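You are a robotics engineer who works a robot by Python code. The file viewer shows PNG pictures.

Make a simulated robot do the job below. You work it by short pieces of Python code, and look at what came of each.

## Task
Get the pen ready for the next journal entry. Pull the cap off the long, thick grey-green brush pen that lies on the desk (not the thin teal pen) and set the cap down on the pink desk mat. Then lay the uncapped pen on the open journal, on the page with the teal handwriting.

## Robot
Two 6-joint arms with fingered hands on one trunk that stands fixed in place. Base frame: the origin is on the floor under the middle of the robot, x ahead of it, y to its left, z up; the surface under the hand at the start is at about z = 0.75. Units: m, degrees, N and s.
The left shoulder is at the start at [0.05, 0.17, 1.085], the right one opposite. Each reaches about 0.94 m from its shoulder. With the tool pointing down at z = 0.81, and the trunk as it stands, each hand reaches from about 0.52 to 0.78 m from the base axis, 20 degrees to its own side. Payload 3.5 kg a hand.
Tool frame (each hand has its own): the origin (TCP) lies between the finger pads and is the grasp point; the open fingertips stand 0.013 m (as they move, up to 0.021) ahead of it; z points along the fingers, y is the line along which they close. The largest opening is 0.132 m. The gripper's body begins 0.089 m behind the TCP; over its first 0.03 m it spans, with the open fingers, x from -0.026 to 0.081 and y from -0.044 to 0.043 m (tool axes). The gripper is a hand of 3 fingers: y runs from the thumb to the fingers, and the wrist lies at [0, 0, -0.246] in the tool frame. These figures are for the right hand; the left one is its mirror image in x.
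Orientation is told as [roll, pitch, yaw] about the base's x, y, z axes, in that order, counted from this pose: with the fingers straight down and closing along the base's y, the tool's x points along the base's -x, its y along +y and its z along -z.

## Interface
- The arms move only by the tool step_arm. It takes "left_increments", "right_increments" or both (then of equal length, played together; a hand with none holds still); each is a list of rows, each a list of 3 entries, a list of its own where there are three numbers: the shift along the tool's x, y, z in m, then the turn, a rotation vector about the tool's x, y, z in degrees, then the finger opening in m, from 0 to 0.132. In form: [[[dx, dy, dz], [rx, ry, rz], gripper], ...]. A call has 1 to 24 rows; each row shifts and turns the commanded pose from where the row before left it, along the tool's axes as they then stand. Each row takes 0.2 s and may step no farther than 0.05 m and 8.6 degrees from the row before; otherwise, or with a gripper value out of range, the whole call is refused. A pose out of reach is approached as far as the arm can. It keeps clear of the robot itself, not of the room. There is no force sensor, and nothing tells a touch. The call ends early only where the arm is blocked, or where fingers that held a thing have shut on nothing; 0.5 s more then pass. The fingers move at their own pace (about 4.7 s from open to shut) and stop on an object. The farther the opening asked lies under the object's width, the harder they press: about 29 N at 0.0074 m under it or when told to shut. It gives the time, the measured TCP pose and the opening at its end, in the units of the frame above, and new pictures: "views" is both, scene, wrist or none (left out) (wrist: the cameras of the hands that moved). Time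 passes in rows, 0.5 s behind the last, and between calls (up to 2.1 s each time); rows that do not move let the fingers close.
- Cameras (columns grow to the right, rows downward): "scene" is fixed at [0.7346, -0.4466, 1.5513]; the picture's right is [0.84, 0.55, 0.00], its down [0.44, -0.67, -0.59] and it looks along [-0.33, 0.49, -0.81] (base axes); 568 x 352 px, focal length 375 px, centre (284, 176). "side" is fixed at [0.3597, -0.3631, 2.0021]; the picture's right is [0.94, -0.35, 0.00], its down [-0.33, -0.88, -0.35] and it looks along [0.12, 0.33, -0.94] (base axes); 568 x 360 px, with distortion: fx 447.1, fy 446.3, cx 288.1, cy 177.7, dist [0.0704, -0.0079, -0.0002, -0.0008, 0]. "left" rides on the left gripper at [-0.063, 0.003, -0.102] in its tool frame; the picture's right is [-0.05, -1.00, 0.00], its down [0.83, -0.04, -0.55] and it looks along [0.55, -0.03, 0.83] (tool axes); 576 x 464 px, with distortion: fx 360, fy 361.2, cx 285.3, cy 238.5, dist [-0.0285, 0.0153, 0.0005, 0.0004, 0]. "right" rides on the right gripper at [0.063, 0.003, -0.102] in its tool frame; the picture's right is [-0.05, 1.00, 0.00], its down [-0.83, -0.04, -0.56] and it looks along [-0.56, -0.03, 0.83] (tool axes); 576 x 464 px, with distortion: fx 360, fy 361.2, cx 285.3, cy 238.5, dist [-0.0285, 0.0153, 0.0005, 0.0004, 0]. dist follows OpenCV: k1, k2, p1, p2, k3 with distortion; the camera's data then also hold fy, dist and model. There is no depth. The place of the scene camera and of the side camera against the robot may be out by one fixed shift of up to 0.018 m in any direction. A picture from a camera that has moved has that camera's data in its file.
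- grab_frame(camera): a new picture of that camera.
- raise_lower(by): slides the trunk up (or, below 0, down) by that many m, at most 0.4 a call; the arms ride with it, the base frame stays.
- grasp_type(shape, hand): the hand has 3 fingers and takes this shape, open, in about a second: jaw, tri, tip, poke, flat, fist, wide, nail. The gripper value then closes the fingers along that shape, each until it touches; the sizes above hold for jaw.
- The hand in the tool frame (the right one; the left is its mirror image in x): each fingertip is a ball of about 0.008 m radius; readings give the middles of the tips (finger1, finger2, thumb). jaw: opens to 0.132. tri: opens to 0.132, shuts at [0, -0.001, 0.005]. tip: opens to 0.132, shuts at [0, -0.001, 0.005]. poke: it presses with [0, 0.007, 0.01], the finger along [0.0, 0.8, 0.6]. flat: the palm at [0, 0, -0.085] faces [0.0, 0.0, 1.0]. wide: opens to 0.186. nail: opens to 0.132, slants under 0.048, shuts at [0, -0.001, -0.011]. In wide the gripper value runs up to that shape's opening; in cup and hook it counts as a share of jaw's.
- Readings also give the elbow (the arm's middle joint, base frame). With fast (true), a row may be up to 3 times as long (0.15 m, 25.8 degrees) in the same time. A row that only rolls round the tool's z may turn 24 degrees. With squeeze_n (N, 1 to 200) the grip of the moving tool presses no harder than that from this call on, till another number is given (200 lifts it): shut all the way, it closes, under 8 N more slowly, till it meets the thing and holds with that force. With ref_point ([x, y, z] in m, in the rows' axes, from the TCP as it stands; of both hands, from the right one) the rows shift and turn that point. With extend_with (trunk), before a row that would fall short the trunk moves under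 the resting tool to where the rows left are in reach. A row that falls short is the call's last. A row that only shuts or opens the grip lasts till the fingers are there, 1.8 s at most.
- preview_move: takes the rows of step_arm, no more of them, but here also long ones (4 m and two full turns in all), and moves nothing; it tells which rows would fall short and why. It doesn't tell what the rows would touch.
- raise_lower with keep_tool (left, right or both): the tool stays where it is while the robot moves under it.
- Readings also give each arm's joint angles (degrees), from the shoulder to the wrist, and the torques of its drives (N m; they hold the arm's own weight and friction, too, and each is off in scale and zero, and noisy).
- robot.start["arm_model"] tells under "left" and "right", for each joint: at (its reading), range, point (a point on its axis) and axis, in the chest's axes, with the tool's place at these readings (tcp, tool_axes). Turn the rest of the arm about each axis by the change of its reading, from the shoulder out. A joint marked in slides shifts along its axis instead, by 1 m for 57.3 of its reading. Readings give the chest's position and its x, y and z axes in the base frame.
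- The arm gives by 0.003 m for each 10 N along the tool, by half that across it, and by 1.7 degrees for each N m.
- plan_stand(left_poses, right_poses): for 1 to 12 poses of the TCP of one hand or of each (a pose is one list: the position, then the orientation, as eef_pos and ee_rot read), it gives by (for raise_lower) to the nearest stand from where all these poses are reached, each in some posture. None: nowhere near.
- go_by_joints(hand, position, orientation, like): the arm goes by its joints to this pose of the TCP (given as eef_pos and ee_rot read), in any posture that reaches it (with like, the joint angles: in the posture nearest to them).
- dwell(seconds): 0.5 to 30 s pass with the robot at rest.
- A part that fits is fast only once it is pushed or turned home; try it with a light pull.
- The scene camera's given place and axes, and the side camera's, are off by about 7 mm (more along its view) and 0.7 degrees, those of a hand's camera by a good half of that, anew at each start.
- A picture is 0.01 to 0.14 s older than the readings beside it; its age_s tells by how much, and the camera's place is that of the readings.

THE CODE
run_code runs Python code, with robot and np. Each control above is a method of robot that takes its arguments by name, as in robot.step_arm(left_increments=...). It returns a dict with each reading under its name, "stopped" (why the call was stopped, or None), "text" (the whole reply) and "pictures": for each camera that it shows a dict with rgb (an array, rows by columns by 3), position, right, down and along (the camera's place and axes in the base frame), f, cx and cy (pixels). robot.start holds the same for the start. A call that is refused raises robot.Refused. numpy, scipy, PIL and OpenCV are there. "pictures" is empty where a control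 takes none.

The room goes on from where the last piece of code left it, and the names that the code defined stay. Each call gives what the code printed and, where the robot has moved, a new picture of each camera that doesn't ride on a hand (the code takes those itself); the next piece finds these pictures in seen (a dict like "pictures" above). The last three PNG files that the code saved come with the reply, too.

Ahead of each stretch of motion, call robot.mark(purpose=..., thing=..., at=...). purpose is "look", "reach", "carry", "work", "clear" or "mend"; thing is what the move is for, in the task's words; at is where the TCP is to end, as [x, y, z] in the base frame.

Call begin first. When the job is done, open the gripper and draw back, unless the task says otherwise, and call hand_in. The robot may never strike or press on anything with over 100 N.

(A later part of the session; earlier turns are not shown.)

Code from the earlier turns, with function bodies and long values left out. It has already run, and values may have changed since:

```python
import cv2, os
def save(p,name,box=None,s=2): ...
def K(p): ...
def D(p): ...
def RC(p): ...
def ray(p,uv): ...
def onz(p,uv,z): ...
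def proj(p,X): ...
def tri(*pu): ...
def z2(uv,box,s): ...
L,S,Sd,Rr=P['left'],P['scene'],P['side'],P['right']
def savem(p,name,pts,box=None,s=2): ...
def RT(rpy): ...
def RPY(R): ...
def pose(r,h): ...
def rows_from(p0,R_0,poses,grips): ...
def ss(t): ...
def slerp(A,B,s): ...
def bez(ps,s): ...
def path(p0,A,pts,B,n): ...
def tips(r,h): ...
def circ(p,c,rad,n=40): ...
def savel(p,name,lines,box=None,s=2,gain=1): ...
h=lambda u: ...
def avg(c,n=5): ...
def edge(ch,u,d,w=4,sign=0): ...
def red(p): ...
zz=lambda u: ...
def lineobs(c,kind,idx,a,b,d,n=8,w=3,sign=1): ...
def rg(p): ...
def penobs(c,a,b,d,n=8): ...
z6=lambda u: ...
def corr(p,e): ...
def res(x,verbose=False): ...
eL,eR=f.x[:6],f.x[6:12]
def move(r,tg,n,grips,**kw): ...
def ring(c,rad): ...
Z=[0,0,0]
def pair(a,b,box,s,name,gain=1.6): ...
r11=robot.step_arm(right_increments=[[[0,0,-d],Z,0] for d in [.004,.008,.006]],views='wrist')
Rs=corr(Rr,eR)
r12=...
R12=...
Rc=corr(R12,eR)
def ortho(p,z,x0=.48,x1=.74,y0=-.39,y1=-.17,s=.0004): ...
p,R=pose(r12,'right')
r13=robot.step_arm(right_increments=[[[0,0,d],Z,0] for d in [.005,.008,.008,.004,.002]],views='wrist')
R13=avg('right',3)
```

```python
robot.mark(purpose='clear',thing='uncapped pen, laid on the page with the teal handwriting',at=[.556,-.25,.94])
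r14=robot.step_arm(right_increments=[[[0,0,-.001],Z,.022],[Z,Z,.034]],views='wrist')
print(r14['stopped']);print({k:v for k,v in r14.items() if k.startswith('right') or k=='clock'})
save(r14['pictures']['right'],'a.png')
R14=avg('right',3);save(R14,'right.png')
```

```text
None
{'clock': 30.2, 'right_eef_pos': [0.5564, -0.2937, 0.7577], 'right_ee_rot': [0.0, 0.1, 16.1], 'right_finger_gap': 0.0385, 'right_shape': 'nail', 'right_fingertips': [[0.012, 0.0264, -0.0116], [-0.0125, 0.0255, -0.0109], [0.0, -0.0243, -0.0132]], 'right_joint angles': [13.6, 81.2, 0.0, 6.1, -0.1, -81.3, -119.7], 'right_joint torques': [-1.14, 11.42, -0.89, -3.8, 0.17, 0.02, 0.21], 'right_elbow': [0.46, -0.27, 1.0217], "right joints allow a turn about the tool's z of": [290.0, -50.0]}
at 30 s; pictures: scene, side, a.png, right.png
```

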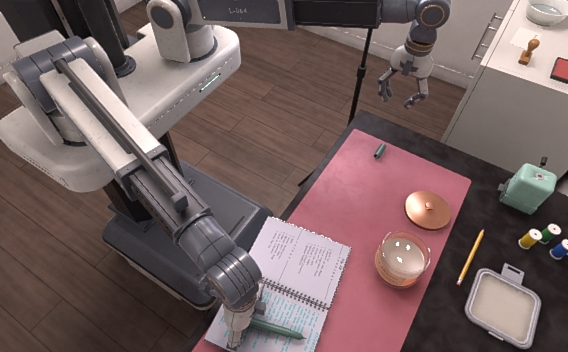

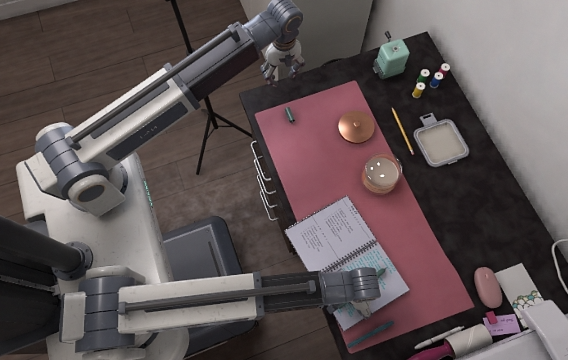

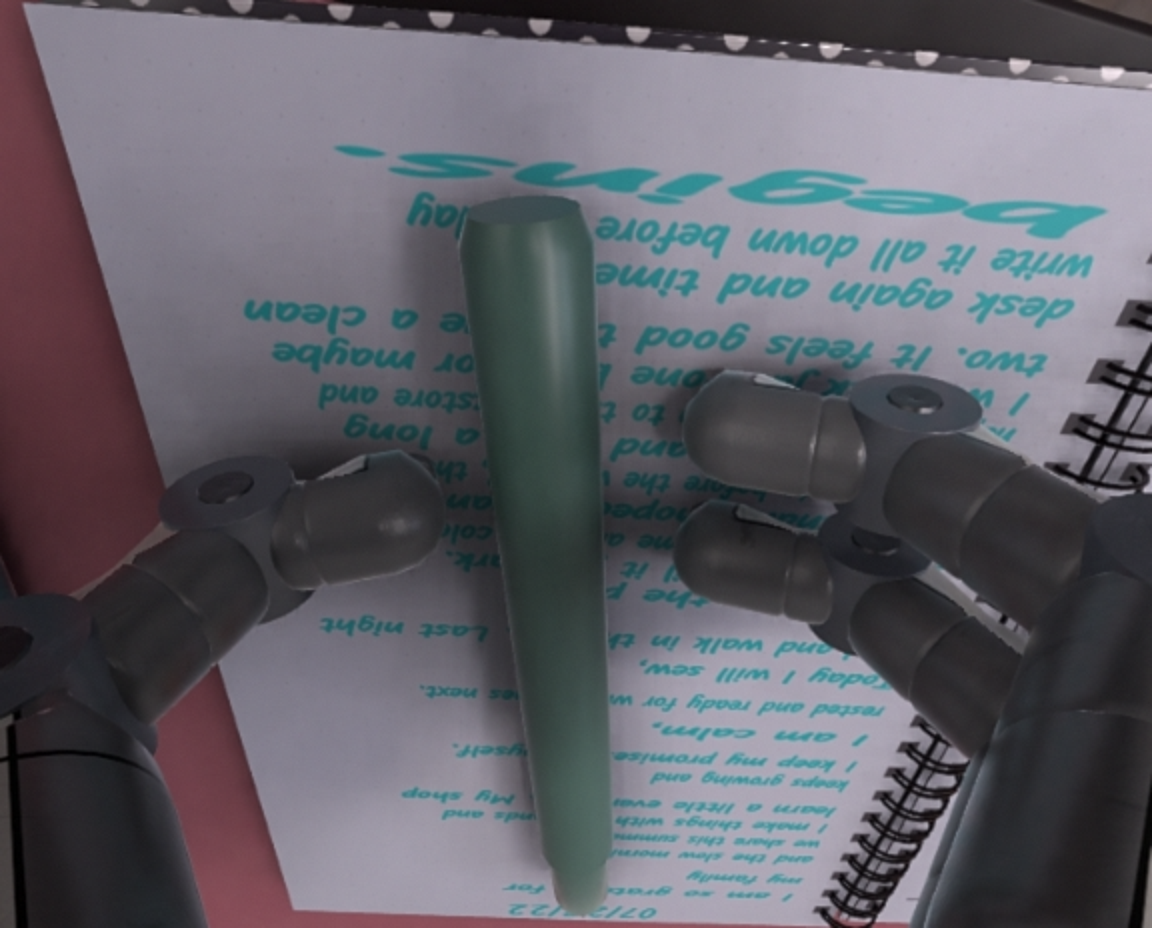

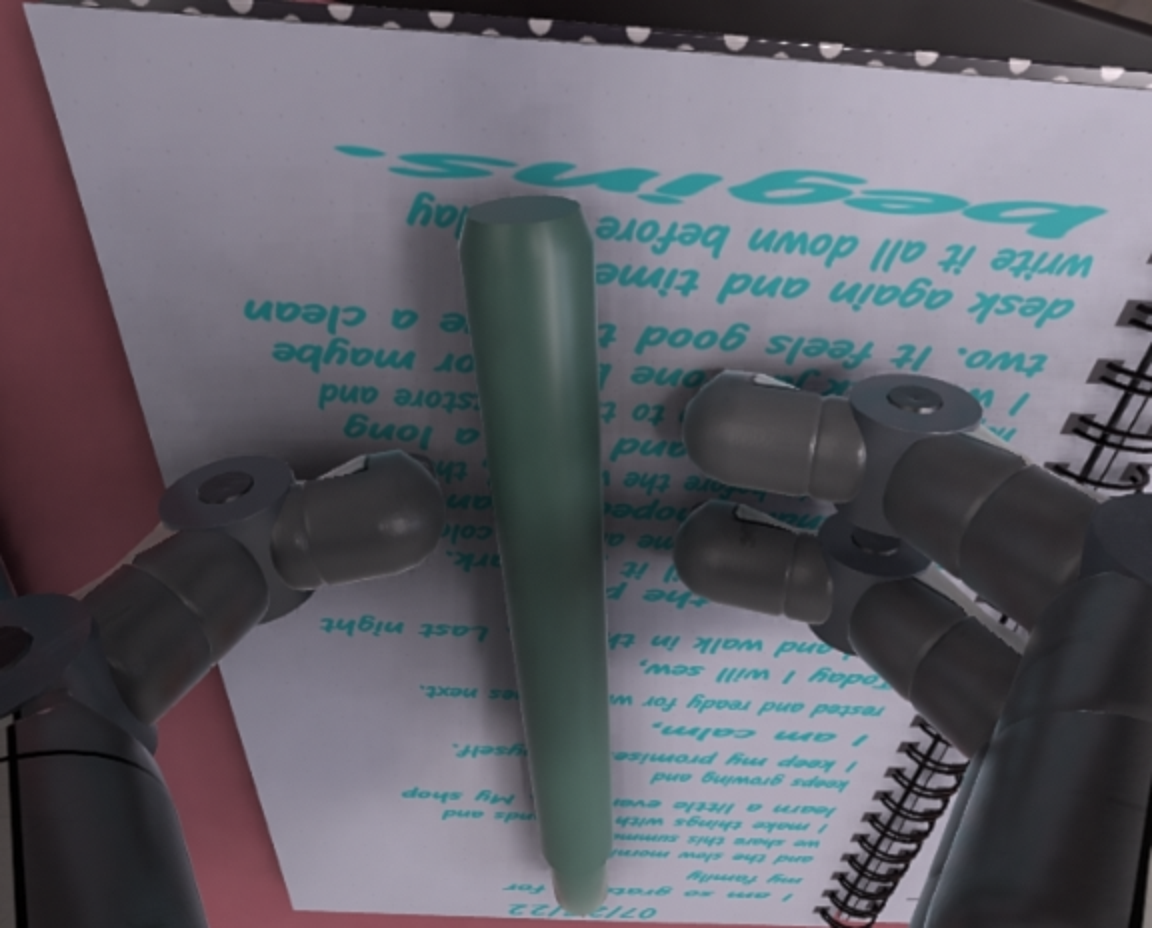

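```python
p,R=pose(r14,'right');n=11
rr=rows_from(p,R,path(p,R,[p+[0,0,.12],[.556,-.25,.94]],R,n),[.034]*3+[.08]*(n-3))
lr=[[Z,Z,.036]]*3+[[Z,Z,.08]]*(n-3)
r15=robot.step_arm(left_increments=lr,right_increments=rr,views='wrist');print(r15['stopped'],r15['right_eef_pos'],r15['right_finger_gap'],r15['left_finger_gap'])
save(avg('left',2),'left.png',s=1.5);save(avg('right',2),'right.png',s=1.5)
pair({'rgb':np.asarray(S['rgb'],float)},avg('scene',2),(180,110,568,352),3,'c.png',1.0)
```

```text
None [0.5565, -0.2497, 0.939] 0.0782 0.0789
at 33 s; pictures: scene, side, left.png, right.png, c.png
```

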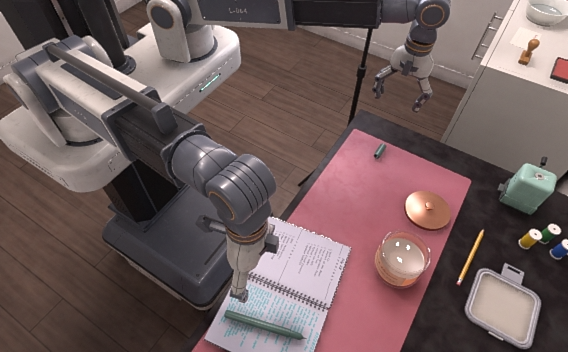

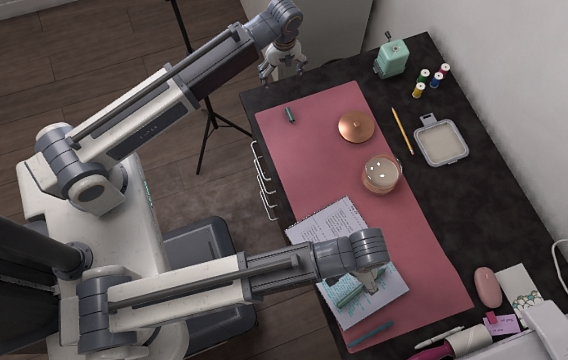

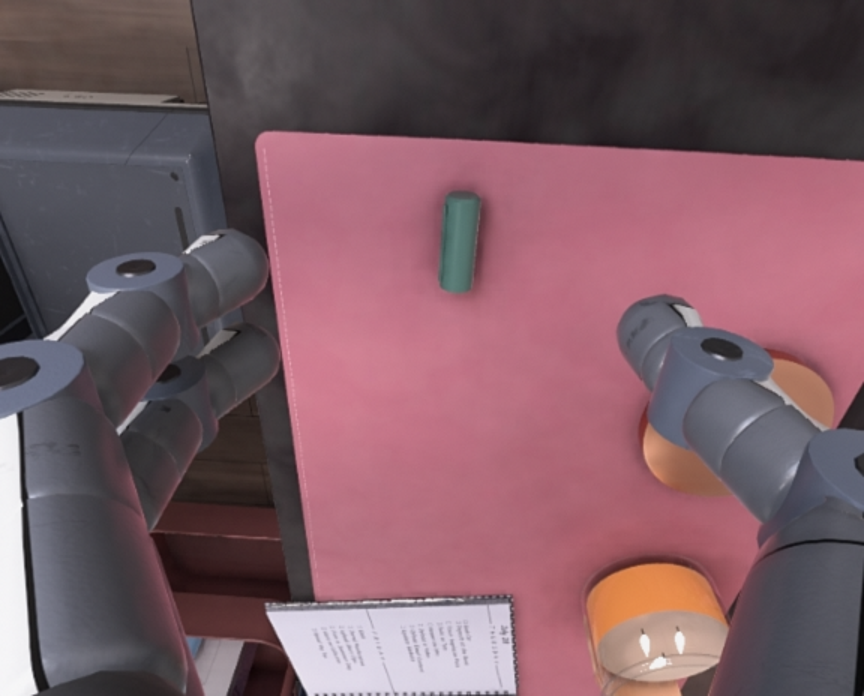

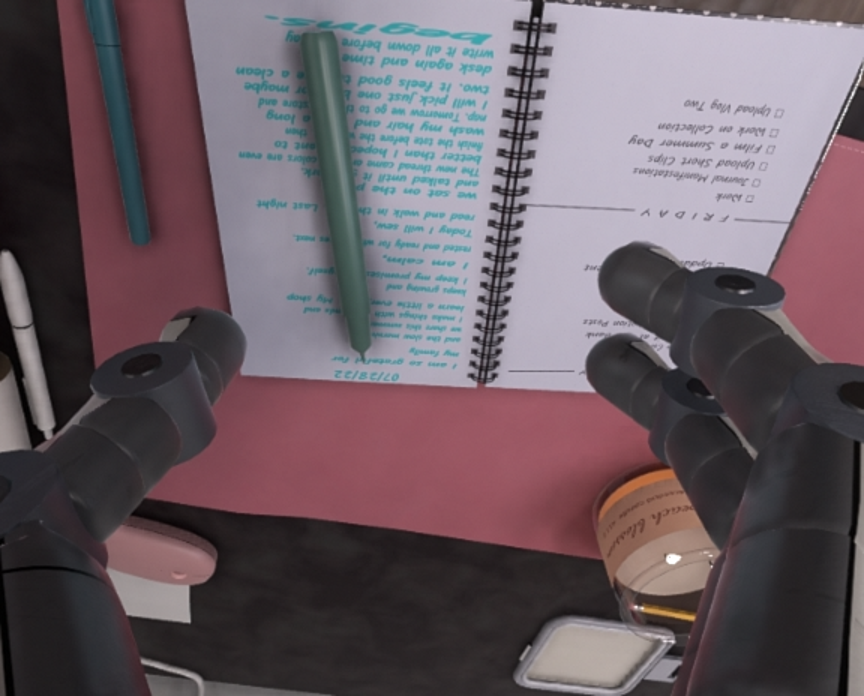

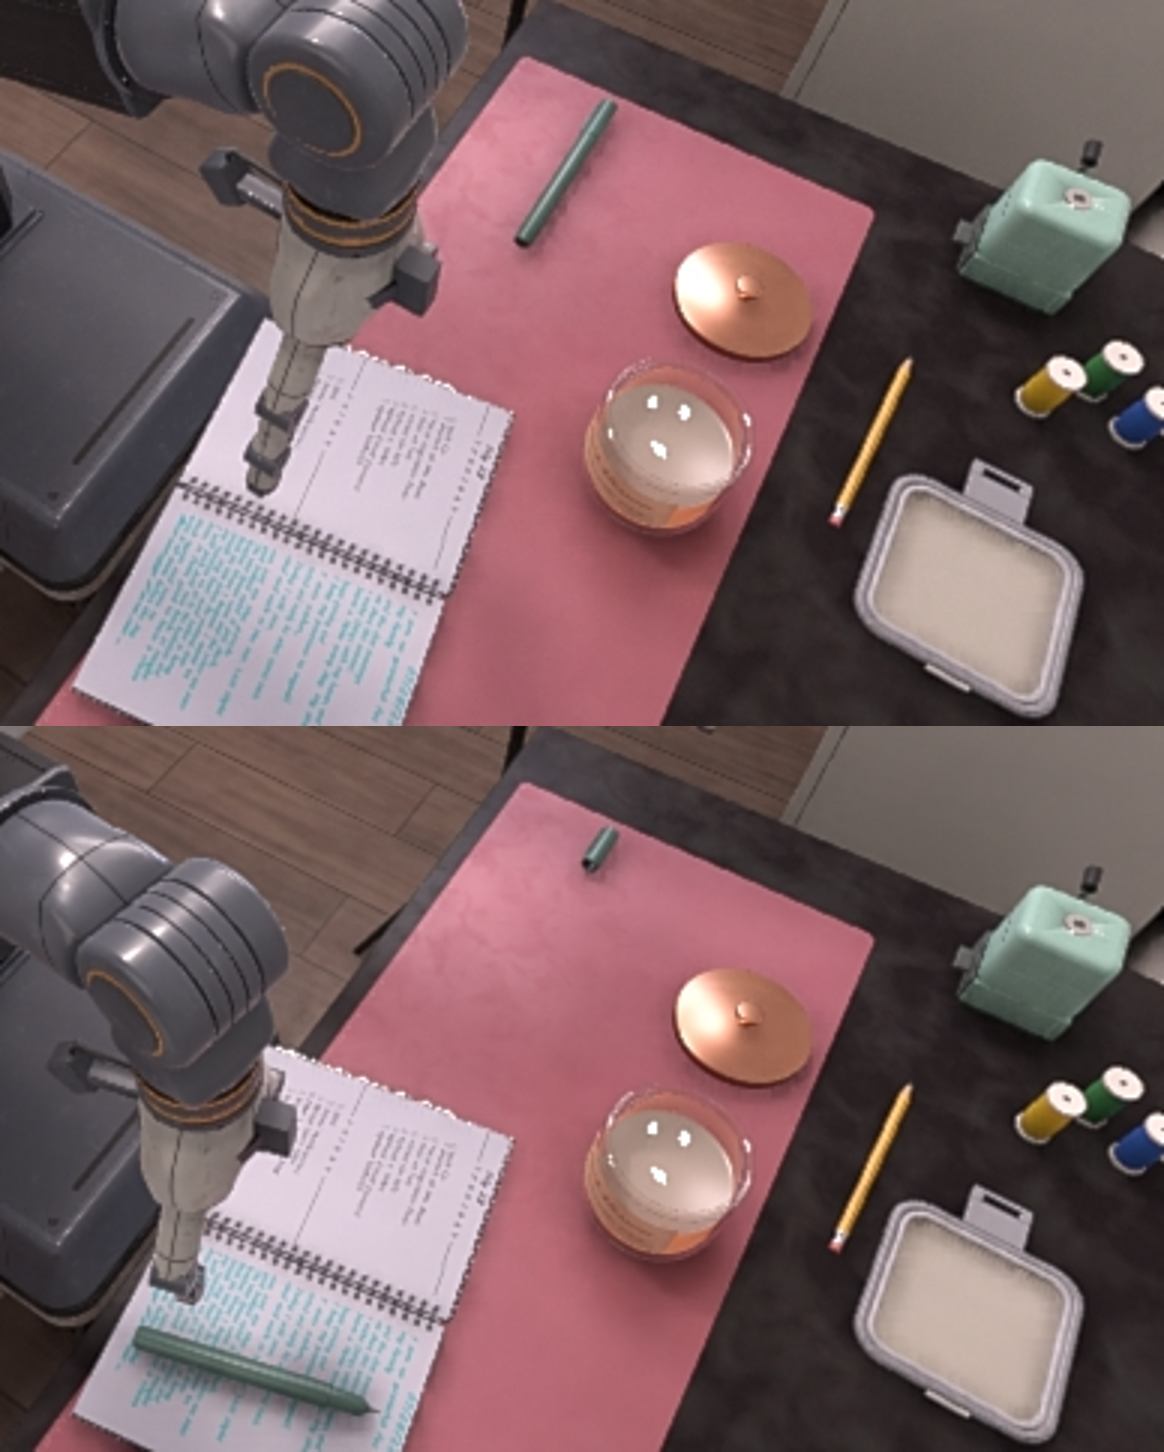

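Request:
hand_in()

```text
Handed in.
```

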